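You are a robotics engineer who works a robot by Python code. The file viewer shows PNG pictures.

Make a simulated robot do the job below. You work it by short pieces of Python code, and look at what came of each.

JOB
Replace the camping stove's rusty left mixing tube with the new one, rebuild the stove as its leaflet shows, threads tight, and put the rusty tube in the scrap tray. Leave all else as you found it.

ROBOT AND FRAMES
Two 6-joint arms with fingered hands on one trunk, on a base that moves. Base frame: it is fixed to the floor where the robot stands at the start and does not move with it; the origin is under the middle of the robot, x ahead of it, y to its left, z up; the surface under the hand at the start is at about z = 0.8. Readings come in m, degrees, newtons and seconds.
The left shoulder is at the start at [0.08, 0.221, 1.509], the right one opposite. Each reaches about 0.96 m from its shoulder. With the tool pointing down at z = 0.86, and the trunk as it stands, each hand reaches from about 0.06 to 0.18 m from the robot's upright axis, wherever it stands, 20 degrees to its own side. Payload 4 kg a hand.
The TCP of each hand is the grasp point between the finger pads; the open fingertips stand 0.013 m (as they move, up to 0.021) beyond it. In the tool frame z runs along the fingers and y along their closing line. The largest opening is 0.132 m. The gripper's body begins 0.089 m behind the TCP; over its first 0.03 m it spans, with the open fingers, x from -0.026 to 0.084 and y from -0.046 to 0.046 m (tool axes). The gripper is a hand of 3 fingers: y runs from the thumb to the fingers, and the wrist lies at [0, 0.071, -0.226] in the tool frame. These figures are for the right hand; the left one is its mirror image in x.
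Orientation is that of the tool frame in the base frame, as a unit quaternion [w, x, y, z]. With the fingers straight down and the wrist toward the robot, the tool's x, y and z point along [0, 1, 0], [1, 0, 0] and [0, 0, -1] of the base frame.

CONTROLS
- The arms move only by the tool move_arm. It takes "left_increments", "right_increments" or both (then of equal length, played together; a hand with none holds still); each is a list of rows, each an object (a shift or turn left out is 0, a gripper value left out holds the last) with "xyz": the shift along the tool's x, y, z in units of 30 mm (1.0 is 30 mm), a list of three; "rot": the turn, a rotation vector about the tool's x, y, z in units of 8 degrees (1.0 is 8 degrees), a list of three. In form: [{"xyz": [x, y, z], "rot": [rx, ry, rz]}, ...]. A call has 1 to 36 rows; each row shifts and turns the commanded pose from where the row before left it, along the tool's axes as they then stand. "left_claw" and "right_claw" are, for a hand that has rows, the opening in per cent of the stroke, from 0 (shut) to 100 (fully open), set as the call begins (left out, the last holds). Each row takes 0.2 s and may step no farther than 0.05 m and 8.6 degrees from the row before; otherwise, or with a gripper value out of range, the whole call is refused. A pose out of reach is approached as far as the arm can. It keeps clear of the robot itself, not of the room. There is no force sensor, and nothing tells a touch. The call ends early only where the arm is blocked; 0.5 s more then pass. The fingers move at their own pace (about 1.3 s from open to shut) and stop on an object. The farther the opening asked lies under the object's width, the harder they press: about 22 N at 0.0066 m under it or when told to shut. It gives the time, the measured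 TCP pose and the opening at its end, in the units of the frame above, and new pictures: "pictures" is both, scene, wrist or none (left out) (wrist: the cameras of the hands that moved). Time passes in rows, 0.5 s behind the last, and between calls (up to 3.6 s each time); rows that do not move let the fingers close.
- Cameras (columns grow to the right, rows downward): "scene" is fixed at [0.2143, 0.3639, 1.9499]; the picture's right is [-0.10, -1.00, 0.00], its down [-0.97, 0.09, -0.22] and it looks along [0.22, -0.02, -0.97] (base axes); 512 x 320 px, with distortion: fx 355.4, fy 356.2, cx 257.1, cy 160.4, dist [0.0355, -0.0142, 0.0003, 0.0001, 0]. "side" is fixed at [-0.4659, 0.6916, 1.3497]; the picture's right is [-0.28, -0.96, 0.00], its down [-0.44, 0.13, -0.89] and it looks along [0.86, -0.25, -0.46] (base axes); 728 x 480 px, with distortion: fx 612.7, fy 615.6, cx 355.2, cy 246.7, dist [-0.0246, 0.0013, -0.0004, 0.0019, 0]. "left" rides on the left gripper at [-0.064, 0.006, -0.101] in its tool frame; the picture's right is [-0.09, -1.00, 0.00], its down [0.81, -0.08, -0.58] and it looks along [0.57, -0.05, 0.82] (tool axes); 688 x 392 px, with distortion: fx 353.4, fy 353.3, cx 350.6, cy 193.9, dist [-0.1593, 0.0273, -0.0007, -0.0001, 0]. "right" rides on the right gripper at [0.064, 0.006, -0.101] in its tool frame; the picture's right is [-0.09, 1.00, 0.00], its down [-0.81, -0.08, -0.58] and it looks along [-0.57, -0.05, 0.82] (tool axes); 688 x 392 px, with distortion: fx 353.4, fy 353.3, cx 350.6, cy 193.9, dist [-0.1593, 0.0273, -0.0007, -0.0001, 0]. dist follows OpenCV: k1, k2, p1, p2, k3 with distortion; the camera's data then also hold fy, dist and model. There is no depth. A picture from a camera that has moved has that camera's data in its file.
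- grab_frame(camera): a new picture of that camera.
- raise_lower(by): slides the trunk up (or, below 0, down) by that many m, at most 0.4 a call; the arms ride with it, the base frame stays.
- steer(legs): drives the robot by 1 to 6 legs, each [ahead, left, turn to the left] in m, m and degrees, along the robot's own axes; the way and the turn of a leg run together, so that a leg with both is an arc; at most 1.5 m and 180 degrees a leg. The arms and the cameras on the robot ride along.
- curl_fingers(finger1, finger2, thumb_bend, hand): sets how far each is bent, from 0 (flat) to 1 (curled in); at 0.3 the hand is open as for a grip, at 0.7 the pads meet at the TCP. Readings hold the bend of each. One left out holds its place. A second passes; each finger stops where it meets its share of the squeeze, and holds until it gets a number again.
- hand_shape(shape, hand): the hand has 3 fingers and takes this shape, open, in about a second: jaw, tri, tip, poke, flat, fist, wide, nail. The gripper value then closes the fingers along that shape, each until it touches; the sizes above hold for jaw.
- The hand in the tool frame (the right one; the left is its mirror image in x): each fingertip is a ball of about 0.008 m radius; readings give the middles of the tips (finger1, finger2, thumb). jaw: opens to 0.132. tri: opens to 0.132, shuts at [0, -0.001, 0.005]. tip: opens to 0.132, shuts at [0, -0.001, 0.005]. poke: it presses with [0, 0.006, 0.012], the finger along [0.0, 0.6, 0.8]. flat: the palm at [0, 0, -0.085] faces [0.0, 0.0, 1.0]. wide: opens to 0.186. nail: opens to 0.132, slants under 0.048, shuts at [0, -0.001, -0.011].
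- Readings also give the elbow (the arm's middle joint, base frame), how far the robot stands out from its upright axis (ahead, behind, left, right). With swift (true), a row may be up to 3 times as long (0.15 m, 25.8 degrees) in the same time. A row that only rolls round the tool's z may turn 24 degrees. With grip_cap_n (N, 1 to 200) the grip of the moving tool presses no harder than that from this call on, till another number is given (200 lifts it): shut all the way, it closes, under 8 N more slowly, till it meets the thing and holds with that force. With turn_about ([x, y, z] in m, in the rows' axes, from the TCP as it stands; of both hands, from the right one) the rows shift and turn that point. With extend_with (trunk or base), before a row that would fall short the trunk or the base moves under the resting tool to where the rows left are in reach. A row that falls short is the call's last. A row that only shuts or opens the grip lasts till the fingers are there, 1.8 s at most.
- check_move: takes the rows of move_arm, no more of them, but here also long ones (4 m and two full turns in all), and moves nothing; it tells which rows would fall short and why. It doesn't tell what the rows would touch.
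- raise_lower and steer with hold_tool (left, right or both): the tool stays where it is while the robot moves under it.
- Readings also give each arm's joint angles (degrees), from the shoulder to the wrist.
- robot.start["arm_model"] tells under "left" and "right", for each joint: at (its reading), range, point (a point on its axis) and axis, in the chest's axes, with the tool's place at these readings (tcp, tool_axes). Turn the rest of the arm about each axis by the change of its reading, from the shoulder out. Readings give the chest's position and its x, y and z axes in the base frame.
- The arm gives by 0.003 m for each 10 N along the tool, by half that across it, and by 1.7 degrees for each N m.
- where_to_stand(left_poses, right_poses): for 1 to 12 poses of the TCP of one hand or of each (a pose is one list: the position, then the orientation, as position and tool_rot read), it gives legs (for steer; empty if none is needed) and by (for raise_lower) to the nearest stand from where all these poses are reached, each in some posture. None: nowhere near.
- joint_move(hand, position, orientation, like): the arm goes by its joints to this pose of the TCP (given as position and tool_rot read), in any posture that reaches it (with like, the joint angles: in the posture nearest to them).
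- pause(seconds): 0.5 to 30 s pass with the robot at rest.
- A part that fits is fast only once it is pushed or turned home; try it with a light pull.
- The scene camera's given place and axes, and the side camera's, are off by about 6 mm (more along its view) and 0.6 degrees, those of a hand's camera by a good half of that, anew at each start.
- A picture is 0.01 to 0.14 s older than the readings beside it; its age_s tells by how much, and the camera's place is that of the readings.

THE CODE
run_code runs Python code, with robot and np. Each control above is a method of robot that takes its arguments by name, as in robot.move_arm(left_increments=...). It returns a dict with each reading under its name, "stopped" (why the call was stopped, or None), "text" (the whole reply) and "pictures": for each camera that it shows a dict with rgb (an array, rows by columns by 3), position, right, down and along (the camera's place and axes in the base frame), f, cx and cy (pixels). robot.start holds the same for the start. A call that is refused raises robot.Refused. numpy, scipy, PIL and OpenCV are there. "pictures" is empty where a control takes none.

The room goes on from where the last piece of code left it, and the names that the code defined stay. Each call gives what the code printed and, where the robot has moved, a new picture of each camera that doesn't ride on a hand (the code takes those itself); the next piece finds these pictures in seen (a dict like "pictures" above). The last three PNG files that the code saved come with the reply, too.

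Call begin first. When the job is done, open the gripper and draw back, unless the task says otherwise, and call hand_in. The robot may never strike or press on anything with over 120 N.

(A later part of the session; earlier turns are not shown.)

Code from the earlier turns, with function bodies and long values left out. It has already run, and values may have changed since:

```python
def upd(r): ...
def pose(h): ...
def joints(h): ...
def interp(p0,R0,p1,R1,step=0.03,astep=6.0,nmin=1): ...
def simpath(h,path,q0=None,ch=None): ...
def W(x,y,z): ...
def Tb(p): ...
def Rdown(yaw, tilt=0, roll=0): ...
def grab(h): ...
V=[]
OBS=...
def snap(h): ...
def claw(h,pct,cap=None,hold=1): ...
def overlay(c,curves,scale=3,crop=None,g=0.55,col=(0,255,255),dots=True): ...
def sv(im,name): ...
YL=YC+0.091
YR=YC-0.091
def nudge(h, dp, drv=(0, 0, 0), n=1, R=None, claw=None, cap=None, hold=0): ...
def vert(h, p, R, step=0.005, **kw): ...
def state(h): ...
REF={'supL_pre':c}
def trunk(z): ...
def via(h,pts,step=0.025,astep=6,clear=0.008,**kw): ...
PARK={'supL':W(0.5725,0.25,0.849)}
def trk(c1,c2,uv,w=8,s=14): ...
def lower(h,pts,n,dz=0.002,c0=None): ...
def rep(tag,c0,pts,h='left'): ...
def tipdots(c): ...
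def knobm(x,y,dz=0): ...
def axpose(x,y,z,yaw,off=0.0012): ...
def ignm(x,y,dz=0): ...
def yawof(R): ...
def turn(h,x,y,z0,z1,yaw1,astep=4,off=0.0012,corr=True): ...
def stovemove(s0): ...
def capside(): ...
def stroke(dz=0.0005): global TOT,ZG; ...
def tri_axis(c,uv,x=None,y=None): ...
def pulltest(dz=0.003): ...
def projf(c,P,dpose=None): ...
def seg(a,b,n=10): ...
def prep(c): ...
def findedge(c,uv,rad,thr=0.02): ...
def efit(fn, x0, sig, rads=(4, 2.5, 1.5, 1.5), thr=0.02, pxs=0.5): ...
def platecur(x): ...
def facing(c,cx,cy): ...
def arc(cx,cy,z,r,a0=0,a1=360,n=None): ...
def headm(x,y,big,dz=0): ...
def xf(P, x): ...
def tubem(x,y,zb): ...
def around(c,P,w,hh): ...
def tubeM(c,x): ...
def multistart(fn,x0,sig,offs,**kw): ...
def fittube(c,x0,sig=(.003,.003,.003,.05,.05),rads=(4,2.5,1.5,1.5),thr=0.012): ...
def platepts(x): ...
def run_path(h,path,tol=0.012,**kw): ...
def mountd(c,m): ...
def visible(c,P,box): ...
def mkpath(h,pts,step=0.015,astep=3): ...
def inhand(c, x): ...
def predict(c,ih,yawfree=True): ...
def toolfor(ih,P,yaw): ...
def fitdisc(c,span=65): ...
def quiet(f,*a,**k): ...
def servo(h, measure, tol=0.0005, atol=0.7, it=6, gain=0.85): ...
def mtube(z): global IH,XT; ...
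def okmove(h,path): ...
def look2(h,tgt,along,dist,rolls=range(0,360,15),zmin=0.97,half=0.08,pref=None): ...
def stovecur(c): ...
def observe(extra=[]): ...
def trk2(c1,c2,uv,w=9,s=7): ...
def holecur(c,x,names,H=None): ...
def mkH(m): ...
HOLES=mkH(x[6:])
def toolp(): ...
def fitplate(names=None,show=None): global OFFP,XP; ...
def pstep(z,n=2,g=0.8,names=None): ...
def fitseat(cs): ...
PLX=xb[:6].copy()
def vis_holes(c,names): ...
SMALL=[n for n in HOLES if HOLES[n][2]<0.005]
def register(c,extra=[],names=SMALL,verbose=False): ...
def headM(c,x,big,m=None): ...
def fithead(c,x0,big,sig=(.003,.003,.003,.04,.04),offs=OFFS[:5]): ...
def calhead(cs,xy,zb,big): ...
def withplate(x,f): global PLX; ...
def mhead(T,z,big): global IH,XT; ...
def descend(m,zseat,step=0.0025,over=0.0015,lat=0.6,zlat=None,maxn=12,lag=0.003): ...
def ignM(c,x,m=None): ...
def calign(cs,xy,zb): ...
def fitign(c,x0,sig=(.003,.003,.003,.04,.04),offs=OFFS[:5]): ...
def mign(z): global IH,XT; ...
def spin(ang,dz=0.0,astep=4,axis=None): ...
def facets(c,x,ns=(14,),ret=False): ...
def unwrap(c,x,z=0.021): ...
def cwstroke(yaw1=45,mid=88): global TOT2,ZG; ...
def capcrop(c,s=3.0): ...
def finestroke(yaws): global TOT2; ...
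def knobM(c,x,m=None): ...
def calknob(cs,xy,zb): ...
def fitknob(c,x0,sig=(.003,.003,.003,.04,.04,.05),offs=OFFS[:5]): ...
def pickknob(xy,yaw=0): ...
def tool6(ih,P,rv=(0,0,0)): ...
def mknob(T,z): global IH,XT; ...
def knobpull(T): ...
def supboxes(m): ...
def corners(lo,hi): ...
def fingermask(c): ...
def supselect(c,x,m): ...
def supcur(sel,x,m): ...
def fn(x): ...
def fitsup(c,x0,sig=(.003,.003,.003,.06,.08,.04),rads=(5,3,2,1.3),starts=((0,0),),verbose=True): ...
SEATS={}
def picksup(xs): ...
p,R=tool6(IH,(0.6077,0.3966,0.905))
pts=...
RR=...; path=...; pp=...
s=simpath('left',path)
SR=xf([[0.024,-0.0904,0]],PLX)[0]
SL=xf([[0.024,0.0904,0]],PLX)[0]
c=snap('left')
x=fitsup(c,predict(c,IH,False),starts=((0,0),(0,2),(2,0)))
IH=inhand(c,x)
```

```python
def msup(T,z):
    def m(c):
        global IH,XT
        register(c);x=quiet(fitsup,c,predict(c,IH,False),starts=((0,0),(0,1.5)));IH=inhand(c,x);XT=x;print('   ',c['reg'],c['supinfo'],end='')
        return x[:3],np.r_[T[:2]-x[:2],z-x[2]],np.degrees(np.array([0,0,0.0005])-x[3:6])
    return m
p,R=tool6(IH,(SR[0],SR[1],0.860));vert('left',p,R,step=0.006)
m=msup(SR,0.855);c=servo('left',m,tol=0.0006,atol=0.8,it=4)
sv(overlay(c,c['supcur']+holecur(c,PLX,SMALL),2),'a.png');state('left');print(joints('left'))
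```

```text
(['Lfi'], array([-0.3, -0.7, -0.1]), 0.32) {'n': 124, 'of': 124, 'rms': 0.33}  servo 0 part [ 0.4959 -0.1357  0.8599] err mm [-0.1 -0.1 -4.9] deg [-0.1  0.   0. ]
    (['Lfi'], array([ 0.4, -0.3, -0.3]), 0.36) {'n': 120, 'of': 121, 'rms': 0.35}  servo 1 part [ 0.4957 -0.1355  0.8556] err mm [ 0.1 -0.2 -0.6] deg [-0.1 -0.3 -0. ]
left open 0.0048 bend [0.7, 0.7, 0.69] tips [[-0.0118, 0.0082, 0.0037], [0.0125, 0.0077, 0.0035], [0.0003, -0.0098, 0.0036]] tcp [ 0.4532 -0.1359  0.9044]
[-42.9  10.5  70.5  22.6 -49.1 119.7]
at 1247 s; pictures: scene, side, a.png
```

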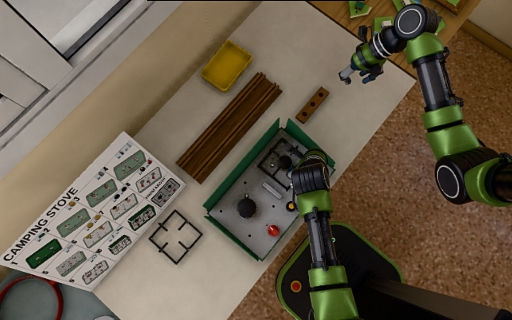

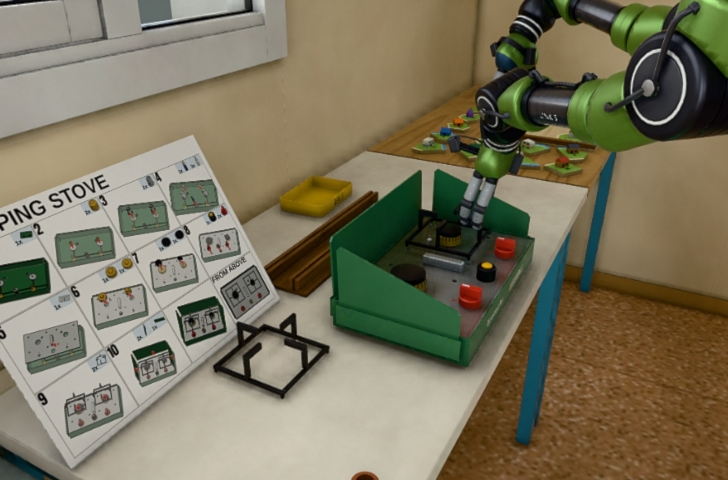

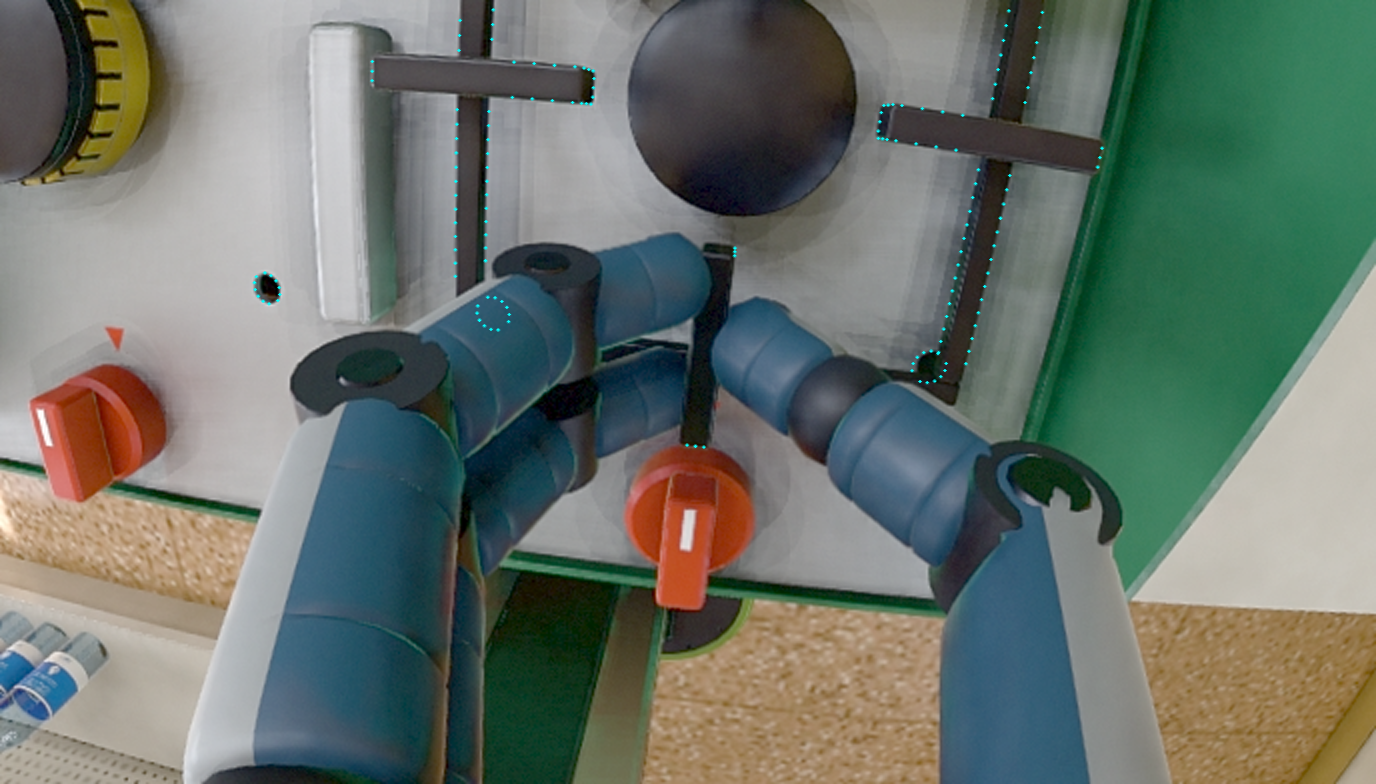

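```python
s0=grab('side')
c=descend(m,0.8437,step=0.0025,over=0.0012,zlat=0.8505,lag=0.003)
sv(overlay(c,c['supcur']+holecur(c,PLX,SMALL),2),'a.png');state('left');print(stovemove(s0))
```

```text
(['Lfi'], array([0.7, 1.5, 0.1]), 0.37) {'n': 115, 'of': 115, 'rms': 0.33} cmd 0.8531 part [ 0.4954 -0.1351  0.8528] err [ 0.4 -0.7] [-0.1 -0.5  0.1] open 0.0048
    (['Lfi'], array([-0.2, -0.5, -0.2]), 0.41) {'n': 115, 'of': 115, 'rms': 0.31} cmd 0.8506 part [ 0.4952 -0.1361  0.8505] err [0.6 0.3] [-0.1 -0.9  0.2] open 0.0048
    (['Lfi'], array([ 0.1, -0.1, -0.1]), 0.42) {'n': 115, 'of': 115, 'rms': 0.26} cmd 0.8481 part [ 0.4958 -0.1362  0.8489] err [0.1 0.4] [ 0.  -0.6  0.3] open 0.0048
    (['Lfi'], array([0.6, 0.2, 0. ]), 0.45) {'n': 114, 'of': 114, 'rms': 0.27} cmd 0.8456 part [ 0.4958 -0.1359  0.845 ] err [0.  0.1] [-0.1 -1.   0.3] open 0.0048
    (['Lfi'], array([0.2, 0.1, 0. ]), 0.4) {'n': 120, 'of': 120, 'rms': 0.27} cmd 0.8431 part [ 0.4961 -0.1362  0.8443] err [-0.2  0.4] [-0.1  0.3  0.2] open 0.0049
    (['Lfi'], array([ 0.3,  0.1, -0. ]), 0.37) {'n': 124, 'of': 124, 'rms': 0.28} cmd 0.8425 part [ 0.4961 -0.1364  0.8442] err [-0.2  0.6] [-0.2  0.1  0.2] open 0.0049
left open 0.0049 bend [0.7, 0.7, 0.69] tips [[-0.0118, 0.0082, 0.0037], [0.0125, 0.0077, 0.0035], [0.0003, -0.0098, 0.0036]] tcp [ 0.4535 -0.1367  0.8926]
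[array([0.1, 0.1]), array([-0.,  0.])]
at 1251 s; pictures: scene, side, a.png
```

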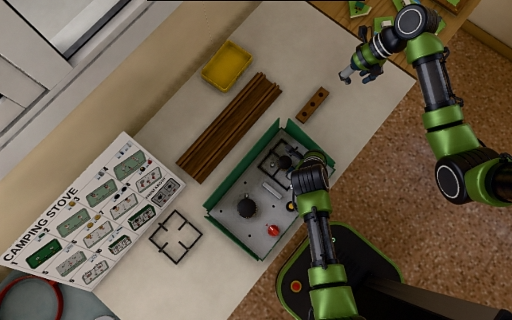

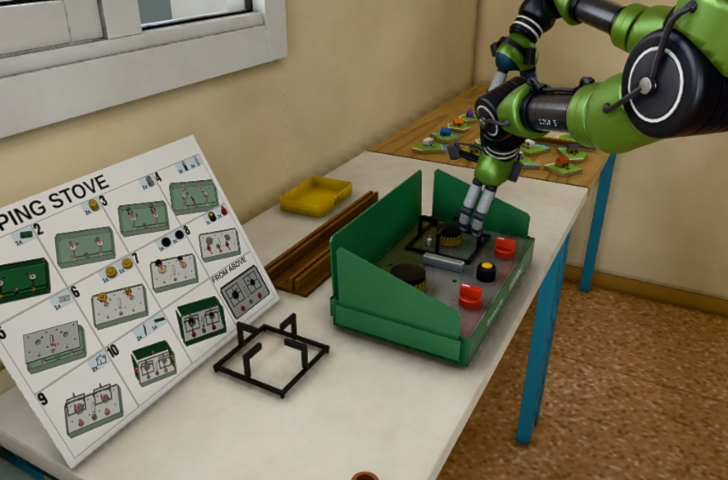

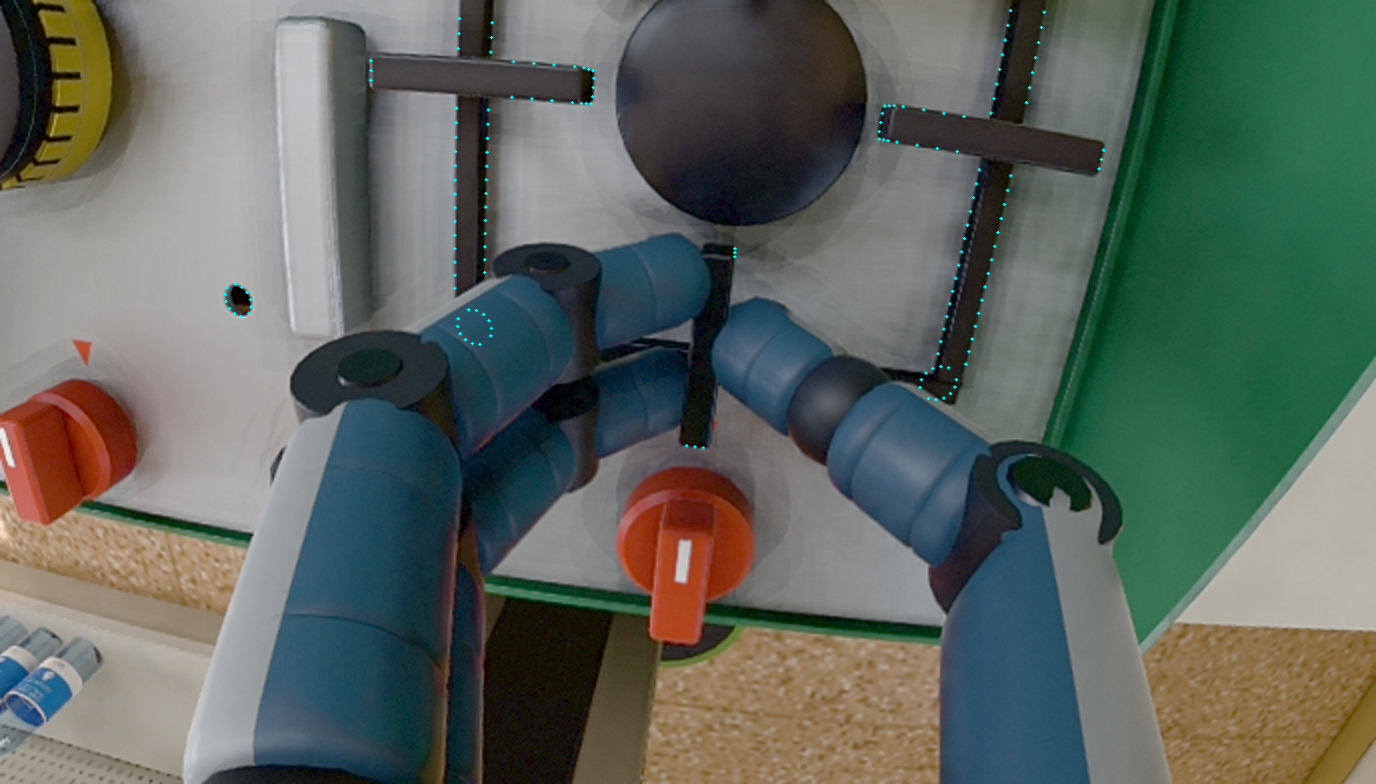

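```python
claw('left',22);upd(robot.pause(seconds=0.5));state('left')
c=snap('left');register(c);x=fitsup(c,XT)
nudge('left',(0,0,0.03),n=5)
c=snap('left');register(c,verbose=True);x=fitsup(c,x)
vert('left',W(0.454,YR,0.96),Rdown(90),step=0.01)
c=snap('left');register(c,verbose=True);x=fitsup(c,x);print('orig',SEATS['supR'][:3],np.degrees(SEATS['supR'][3:]))
sv(overlay(c,c['supcur'],2),'a.png');print(stovemove(s0))
```

```text
left open 0.028 bend [0.61, 0.61, 0.62] tips [[-0.0124, 0.0213, 0.005], [0.0118, 0.0219, 0.0048], [-0.0003, -0.0231, 0.0042]] tcp [ 0.4514 -0.1354  0.8915]
support [ 0.496  -0.136   0.8436] rot [ 0.1 -0.1 -0.2] {'n': 132, 'of': 135, 'rms': 0.27}
(['Lfi'], array([-0.3, -0. ,  0.1]), 0.27)
support [ 0.4962 -0.1364  0.844 ] rot [ 0.2 -0.  -0.1] {'n': 158, 'of': 158, 'rms': 0.27}
(['Lfo', 'Lfi'], array([-0.1,  0.1, -0.3]), 0.27)
support [ 0.4962 -0.1362  0.8437] rot [ 0.2 -0.  -0.1] {'n': 155, 'of': 155, 'rms': 0.18}
orig [ 0.4956 -0.1365  0.8437] [ 0.1962 -0.1195 -0.0606]
[array([0.1, 0.1]), array([-0.,  0.])]
at 1255 s; pictures: scene, side, a.png
```

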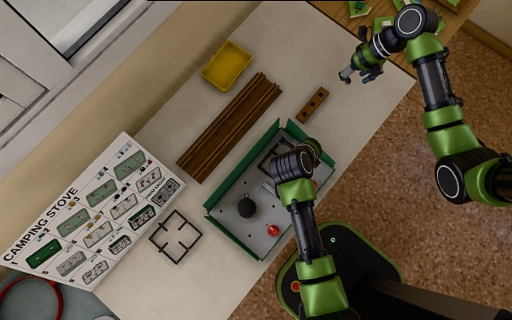

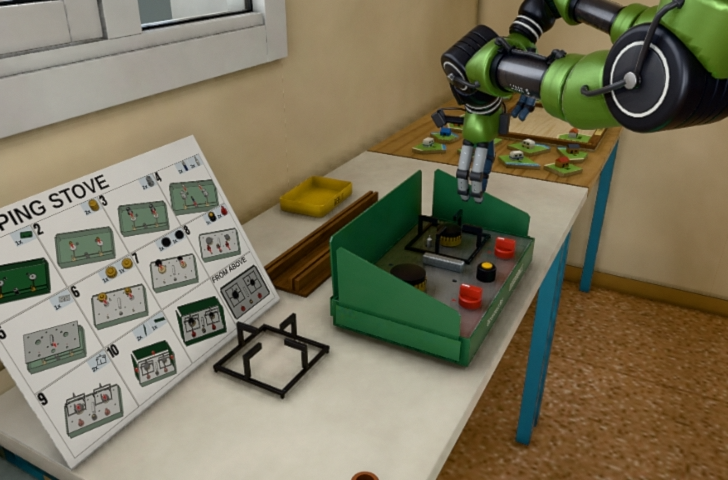

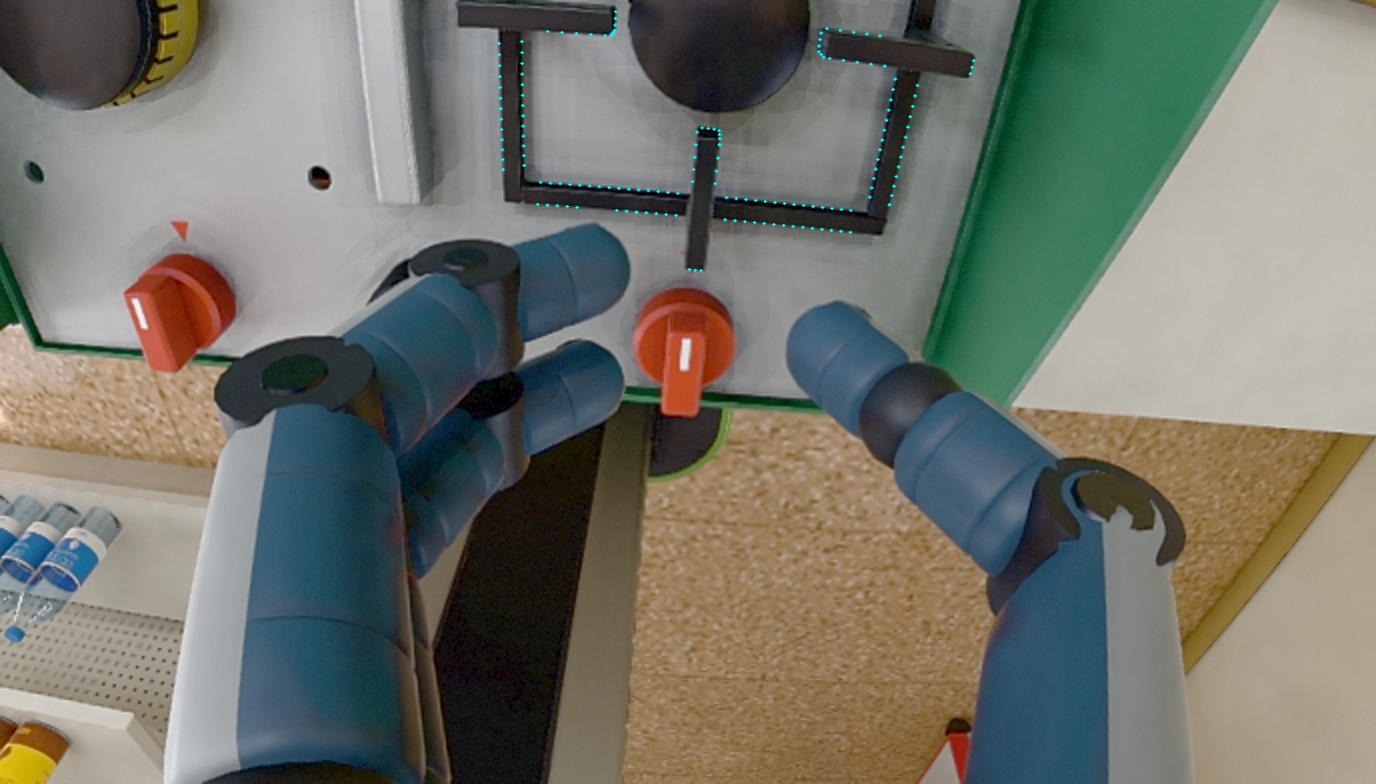

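```python
R=Rdown(90)
via('left',[(W(0.454,YR+0.02,0.995),R),(W(0.47,0.2,0.995),R),(W(0.572,0.25,0.975),R)],step=0.025)
trunk(1.52)
vert('left',W(0.572,0.25,0.875),R,step=0.008)
c=snap('left');xs=fitsup(c,np.array([0.614,0.249,0.801,0,0,0]),sig=(.004,.004,.002,.02,.02,.05),rads=(8,5,3,2,1.3))
sv(overlay(c,c['supcur'],2),'a.png');print(joints('left'))
```

```text
support [0.6156 0.2471 0.8003] rot [ 0.1  0.  -0.6] {'n': 146, 'of': 149, 'rms': 0.17}
[ 12.7  19.   64.5  39.2 -92.2  76.7]
at 1264 s; pictures: scene, side, a.png
```

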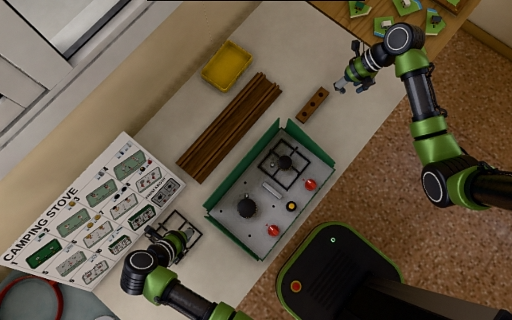

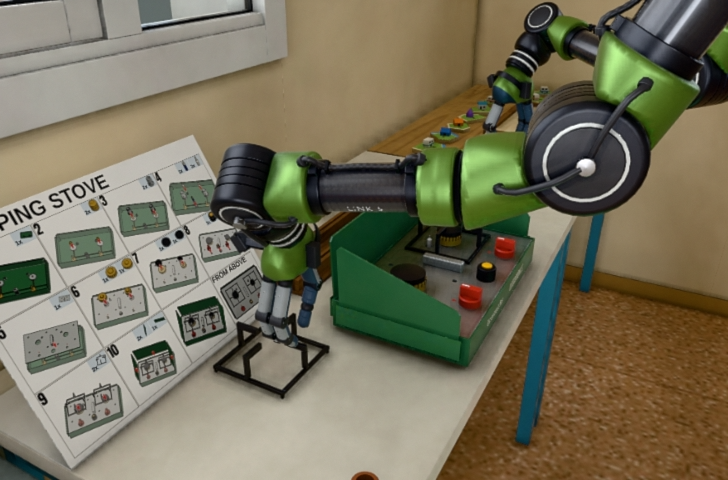

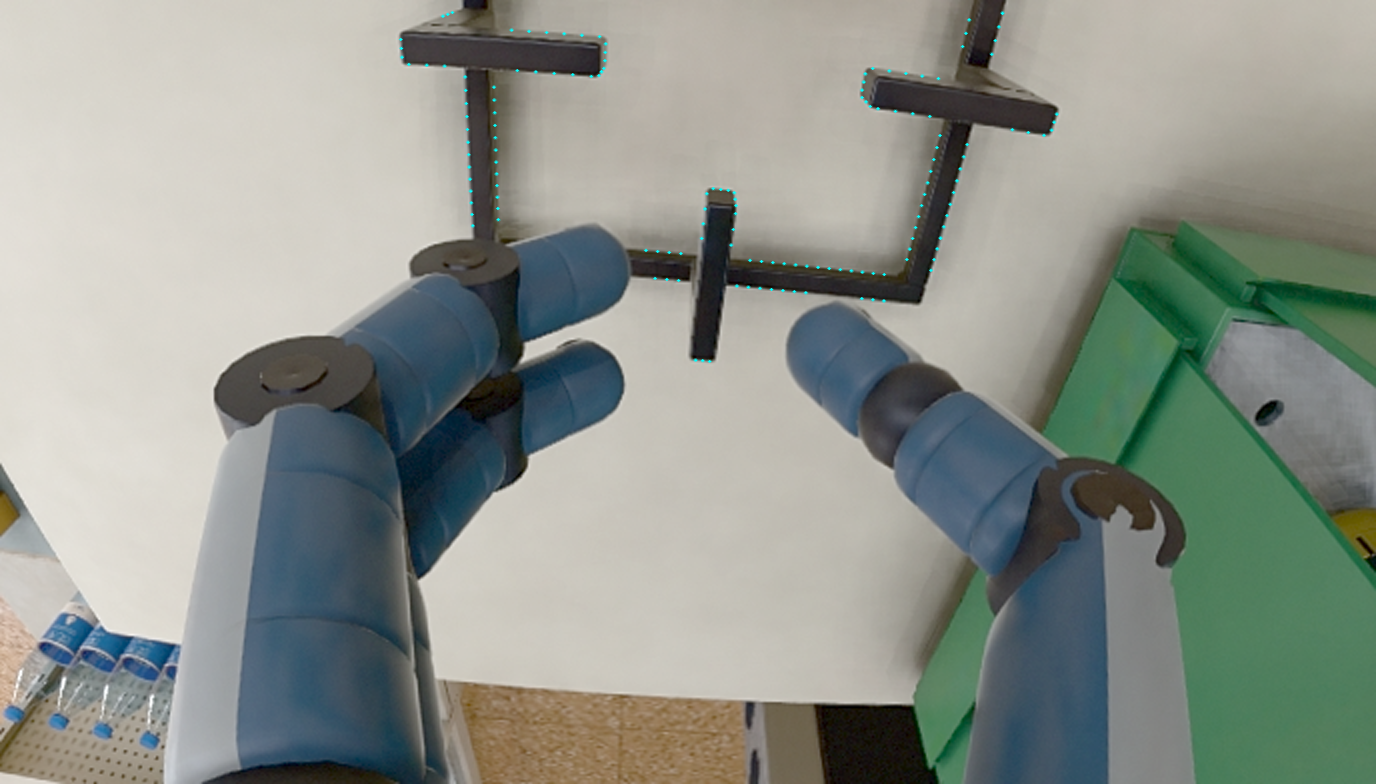

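```python
c,x,IH=picksup(xs)
sv(overlay(c,c['supcur'],2),'a.png');state('left')
```

```text
left fine it 4 at [0.5738 0.247  0.8502] err mm [-0.8 -0.6  0.7] deg [ 0.03 -0.12 -0.03] q [ 12.3  20.8  57.7  39.1 -88.4  73.5]
support [0.6153 0.2479 0.8013] rot [ 0.2 -0.1 -0.7] {'n': 128, 'of': 131, 'rms': 0.15}
left open 0.0007 bend [0.69, 0.69, 0.71] tips [[-0.012, 0.0099, 0.0054], [0.0131, 0.0102, 0.0052], [0.0006, -0.0068, 0.004]] tcp [0.5725 0.2478 0.8504]
support [0.6154 0.2479 0.801 ] rot [ 0.1  0.1 -0.7] {'n': 125, 'of': 126, 'rms': 0.15}
support [0.6123 0.2471 0.8277] rot [-3.9  5.6  0.2] {'n': 105, 'of': 108, 'rms': 0.18}
left open 0.0006 bend [0.69, 0.69, 0.71] tips [[-0.0122, 0.0101, 0.0059], [0.0131, 0.0102, 0.0052], [0.0001, -0.0069, 0.004]] tcp [0.5749 0.2482 0.8794]
at 1273 s; pictures: scene, side, a.png
```

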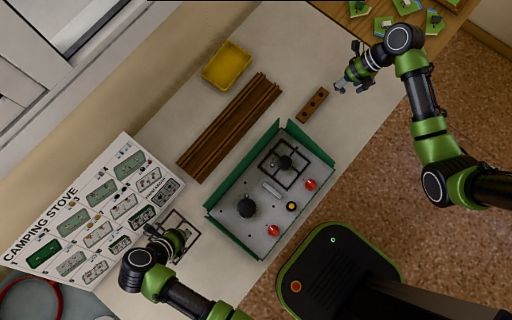

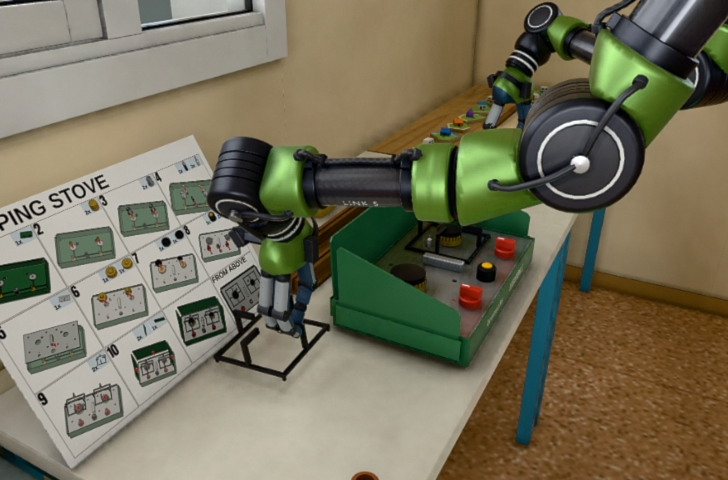

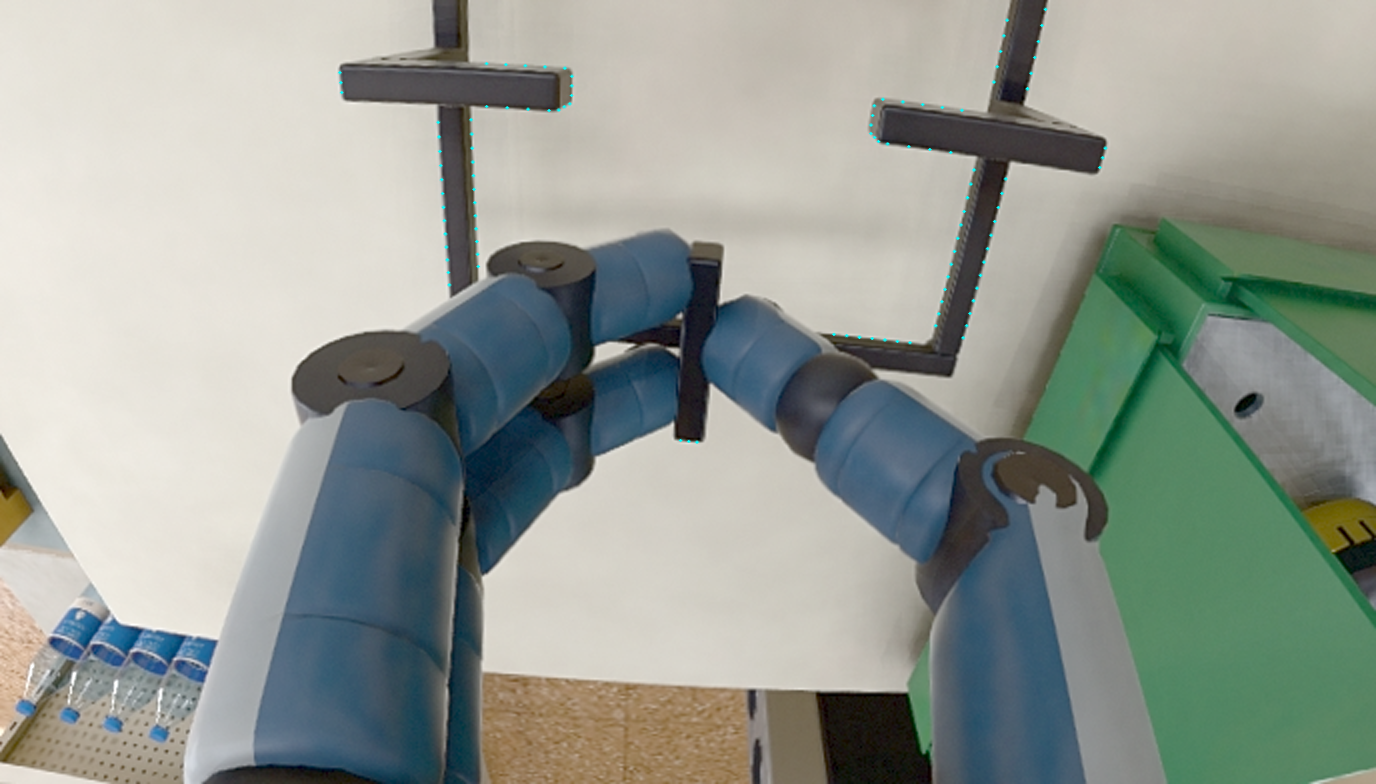

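```python
OBS.pop('supL',None)
p,R=tool6(IH,(0.60,0.25,0.915));vert('left',p,R,step=0.008)
trunk(1.583)
c=snap('left');x=fitsup(c,predict(c,IH,False),starts=((0,0),(0,2),(2,0)));IH=inhand(c,x)
pts=[tool6(IH,P) for P in ((0.52,0.23,0.973),(0.494,0.16,0.973),(0.494,0.042,0.973))]
via('left',pts,step=0.014)
c=snap('left');register(c,verbose=True);x=fitsup(c,predict(c,IH,False),starts=((0,0),(0,2),(0,4),(2,0)));IH=inhand(c,x)
via('left',[tool6(IH,(SL[0]-0.002,SL[1],0.96)),tool6(IH,(SL[0]-0.002,SL[1],0.90))],step=0.01)
c=snap('left');register(c,verbose=True);x=fitsup(c,predict(c,IH,False),starts=((0,0),(0,2),(2,0)));IH=inhand(c,x)
sv(overlay(c,c['supcur']+holecur(c,PLX,SMALL),2),'a.png')
```

```text
support [0.5977 0.2476 0.9772] rot [-0.1  0.6 -0.3] {'n': 102, 'of': 106, 'rms': 0.2}
(['Lfo', 'Lfi'], array([-0.4,  0.5,  0.3]), 1.48)
support [0.494  0.0397 0.9724] rot [ 0.2  2.2 -0.7] {'n': 110, 'of': 110, 'rms': 0.3}
(['Lfi'], array([-0.3,  0.6,  0.1]), 1.28)
support [0.4917 0.047  0.9008] rot [ 0.2  0.4 -0.2] {'n': 113, 'of': 113, 'rms': 0.24}
at 1284 s; pictures: scene, side, a.png
```

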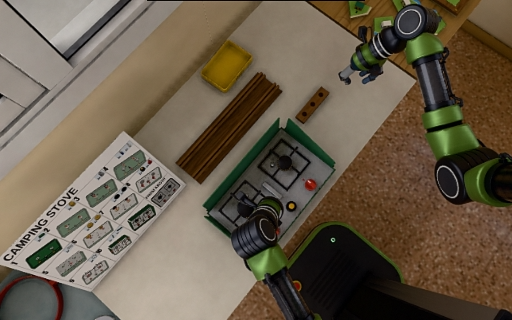

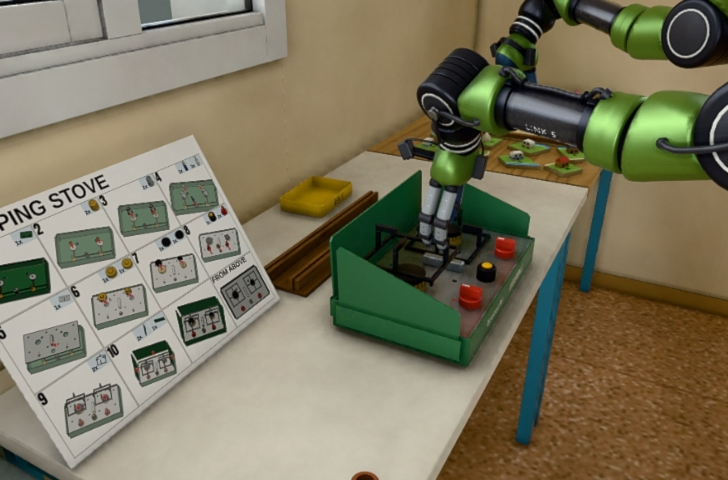

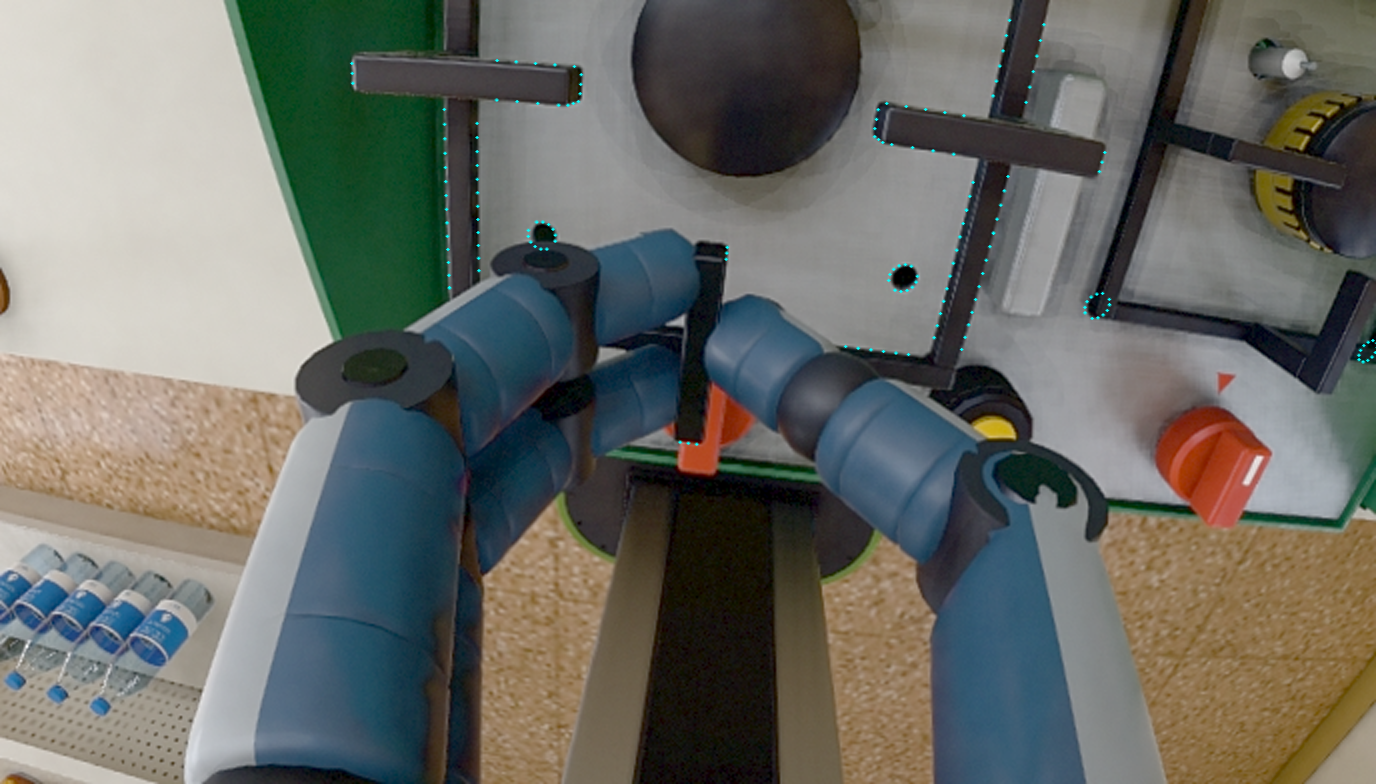

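```python
p,R=tool6(IH,(SL[0],SL[1],0.860));vert('left',p,R,step=0.006)
m=msup(SL,0.855);c=servo('left',m,tol=0.0006,atol=0.8,it=4)
sv(overlay(c,c['supcur']+holecur(c,PLX,SMALL),2),'a.png');state('left');print(joints('left'))
```

```text
('none',) {'n': 114, 'of': 115, 'rms': 0.24}  servo 0 part [0.4966 0.0447 0.8591] err mm [-0.9  0.3 -4.1] deg [0.3 0.1 0.2]
    ('none',) {'n': 113, 'of': 114, 'rms': 0.23}  servo 1 part [0.4962 0.045  0.8564] err mm [-0.5  0.  -1.4] deg [0.2 0.4 0.5]
    ('none',) {'n': 113, 'of': 114, 'rms': 0.21}  servo 2 part [0.4956 0.0462 0.8554] err mm [ 0.1 -1.2 -0.4] deg [0.1 0.1 0.1]
    ('none',) {'n': 114, 'of': 114, 'rms': 0.24}  servo 3 part [0.4946 0.0443 0.854 ] err mm [1.2 0.7 1. ] deg [ 0.3  0.1 -0.1]
    ('none',) {'n': 112, 'of': 114, 'rms': 0.2}  servo 4 part [0.4959 0.0452 0.8553] err mm [-0.2 -0.2 -0.3] deg [ 0.1  0.1 -0. ]
left open 0.0006 bend [0.69, 0.69, 0.71] tips [[-0.0124, 0.0087, 0.0044], [0.0131, 0.0102, 0.0052], [0.0002, -0.0089, 0.0042]] tcp [0.4532 0.0435 0.9042]
[-19.1  -2.7  86.8  33.7 -66.7  99.2]
at 1288 s; pictures: scene, side, a.png
```

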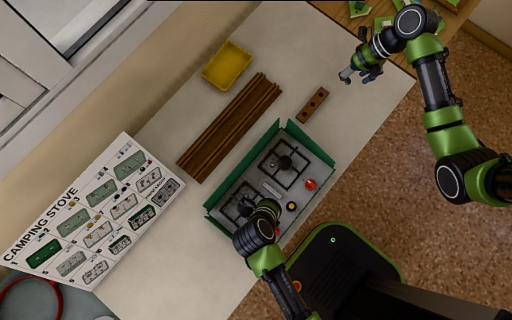

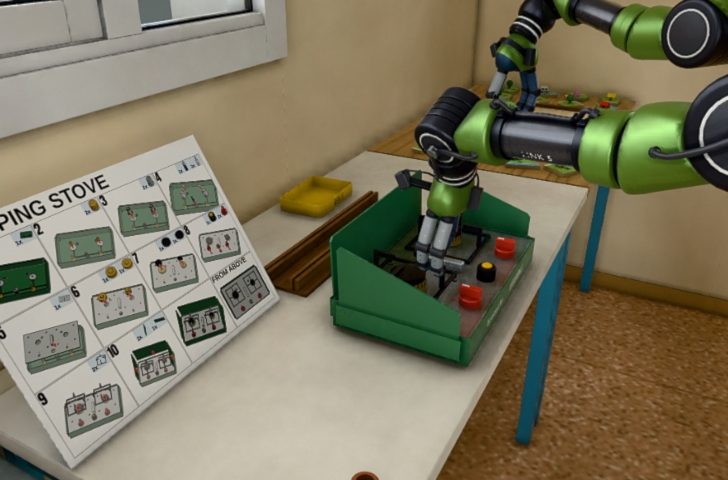

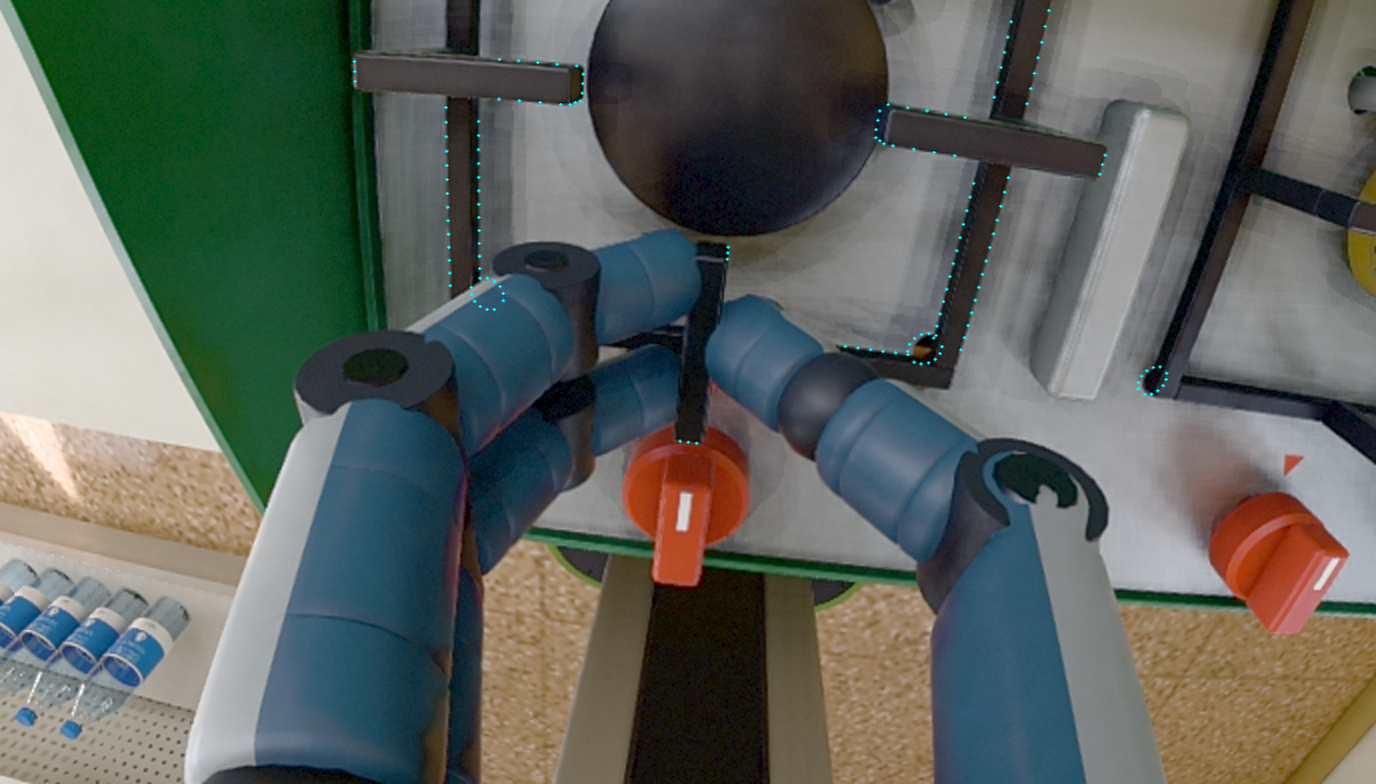

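```python
c=descend(m,0.8437,step=0.0025,over=0.0012,zlat=0.8505,lag=0.003)
sv(overlay(c,c['supcur']+holecur(c,PLX,SMALL),2),'a.png');state('left');print(stovemove(s0))
```

```text
('none',) {'n': 113, 'of': 114, 'rms': 0.21} cmd 0.8528 part [0.4968 0.0452 0.854 ] err [-1.1 -0.2] [ 0.2  0.1 -0. ] open 0.0006
    ('none',) {'n': 115, 'of': 116, 'rms': 0.2} cmd 0.8503 part [0.4959 0.0441 0.8503] err [-0.1  0.9] [-0.4 -0.5 -0.2] open 0.0002
    ('none',) {'n': 114, 'of': 116, 'rms': 0.23} cmd 0.8478 part [0.4963 0.0448 0.8472] err [-0.6  0.2] [-0.3 -0.9 -0.1] open 0.0002
    ('none',) {'n': 114, 'of': 117, 'rms': 0.24} cmd 0.8453 part [0.4942 0.0456 0.8455] err [ 1.5 -0.6] [-0.4 -1.  -0.2] open 0.0002
    ('none',) {'n': 109, 'of': 115, 'rms': 0.2} cmd 0.8428 part [0.4954 0.0432 0.8439] err [0.4 1.8] [-0.2  0.1 -0. ] open 0.0004
    ('none',) {'n': 107, 'of': 111, 'rms': 0.21} cmd 0.8425 part [0.4956 0.0432 0.8438] err [0.2 1.8] [-0.1  0.1  0.1] open 0.0004
left open 0.0004 bend [0.7, 0.69, 0.7] tips [[-0.0124, 0.0087, 0.0044], [0.0118, 0.0087, 0.0053], [0.0002, -0.0089, 0.0042]] tcp [0.4524 0.0424 0.8931]
[array([0.1, 0.2]), array([-0., -0.])]
at 1292 s; pictures: scene, side, a.png
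```

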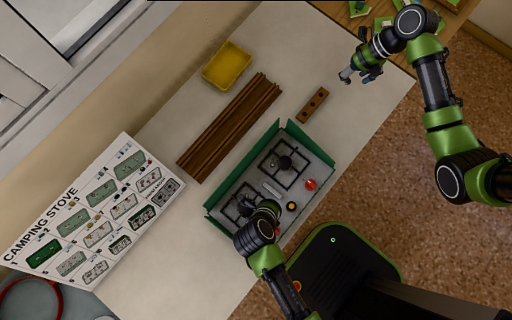

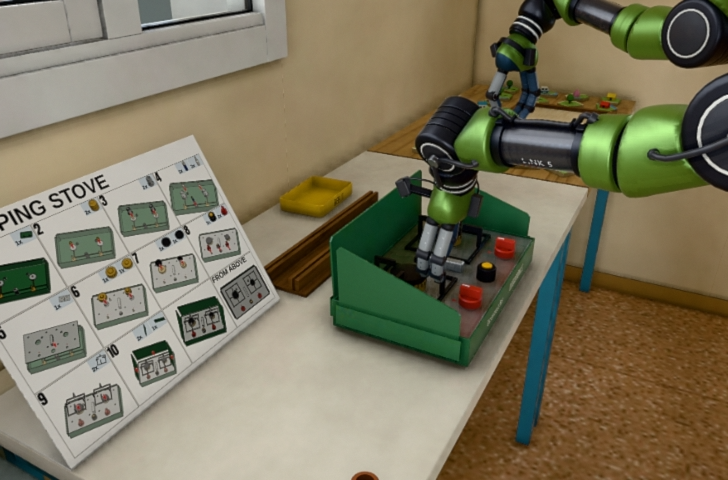

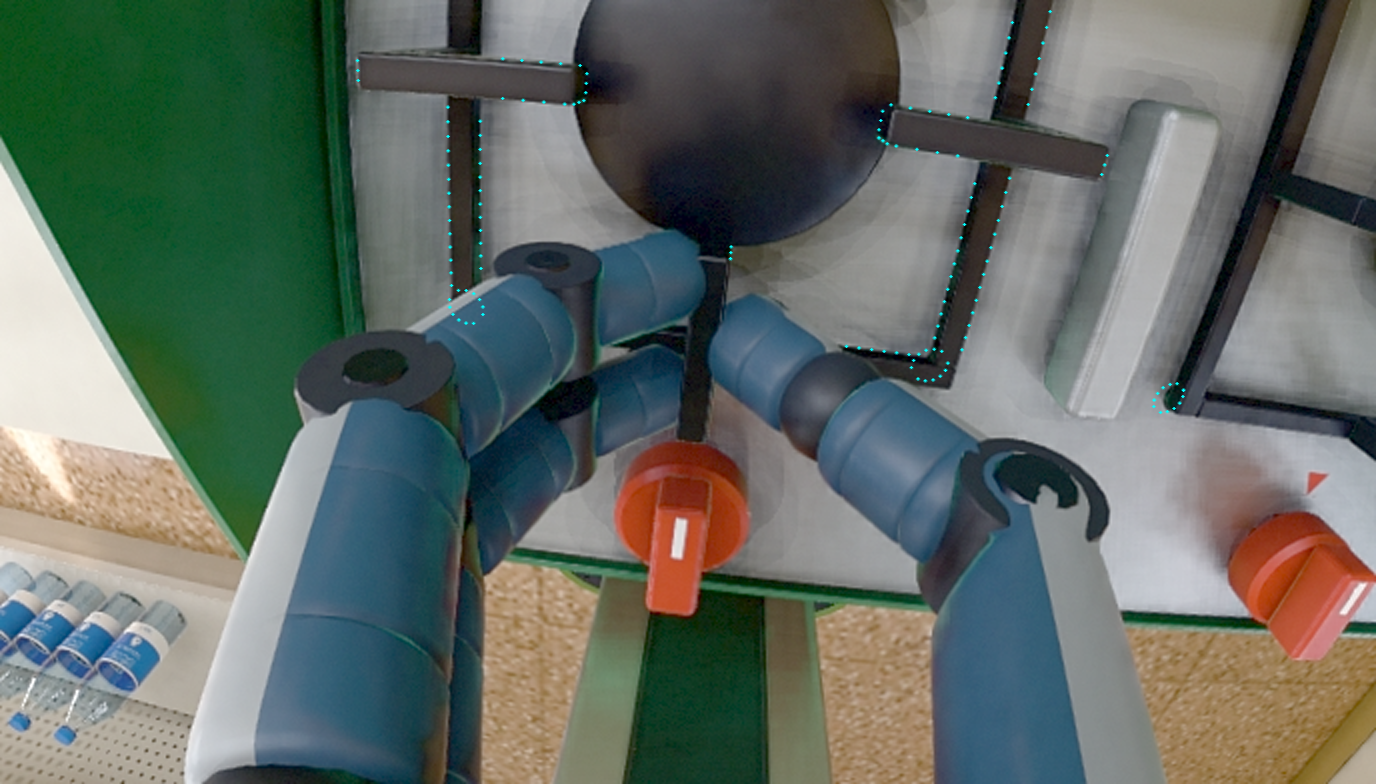

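```python
nudge('left',(0,0.0013,0.0006),n=2);c=snap('left');print(m(c))
claw('left',22);upd(robot.pause(seconds=0.5));state('left')
c=snap('left');x=fitsup(c,XT)
nudge('left',(0,0,0.03),n=5)
c=snap('left');x=fitsup(c,x)
vert('left',W(0.454,YL,0.965),Rdown(90),step=0.01)
c=snap('left');x=fitsup(c,x);print('orig',SEATS['supL'][:3],np.degrees(SEATS['supL'][3:]))
sv(overlay(c,c['supcur'],2),'a.png');print(stovemove(s0))
```

```text
('none',) {'n': 107, 'of': 114, 'rms': 0.21}(array([0.4959, 0.0438, 0.8434]), array([-0.0002,  0.0012,  0.0116]), array([-0.1345,  0.1773,  0.3187]))
left open 0.0297 bend [0.61, 0.62, 0.61] tips [[-0.012, 0.0217, 0.0052], [0.0118, 0.0225, 0.0049], [0.0003, -0.0245, 0.0038]] tcp [0.4536 0.0453 0.8904]
support [0.4963 0.0451 0.8436] rot [-0.1 -0.2 -0.2] {'n': 117, 'of': 129, 'rms': 0.21}
support [0.4957 0.0449 0.8439] rot [ 0.3 -0.1 -0.3] {'n': 127, 'of': 142, 'rms': 0.2}
support [0.496  0.0454 0.844 ] rot [ 0.3  0.2 -0.4] {'n': 156, 'of': 164, 'rms': 0.19}
orig [0.4963 0.0449 0.844 ] [ 0.1978 -1.6339  0.7728]
[array([0.1, 0.2]), array([-0., -0.])]
at 1297 s; pictures: scene, side, a.png
```

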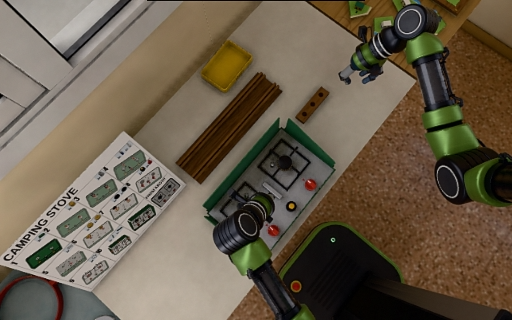

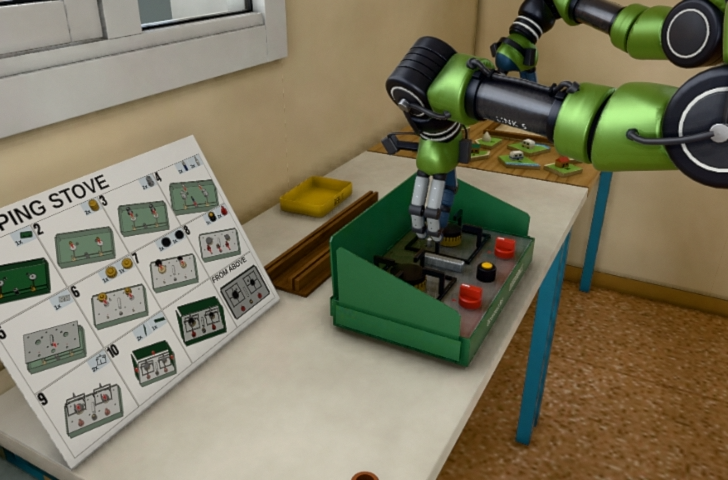

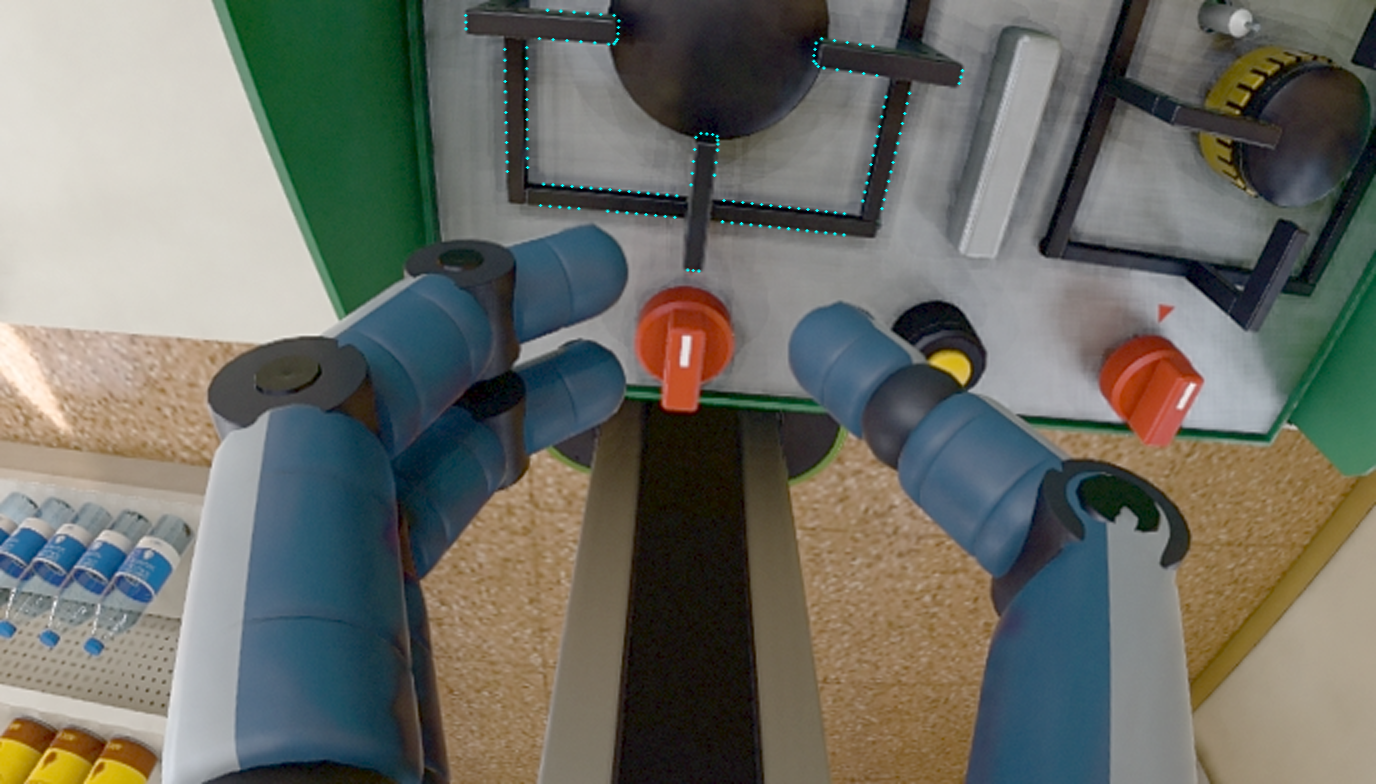

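```python
vert('left',W(0.454,0.02,1.0),Rdown(90),step=0.012)
claw('left',100)
cT=look2('left',[0.47,-0.046,0.85],[0,0,-1],0.28,rolls=[0],zmin=0.965)
sv(overlay(cT,[],2),'a.png')
print(Tb(cT['position']),Tb(V[0]['position']))
```

```text
roll 0 q [-35.1  -7.8 103.3  21.5 -51.3 100.9] tcp [ 0.4766 -0.0456  1.0117]
[ 0.4717 -0.0443  1.1361] [ 0.4658 -0.0446  1.1549]
at 1302 s; pictures: scene, side, a.png
```

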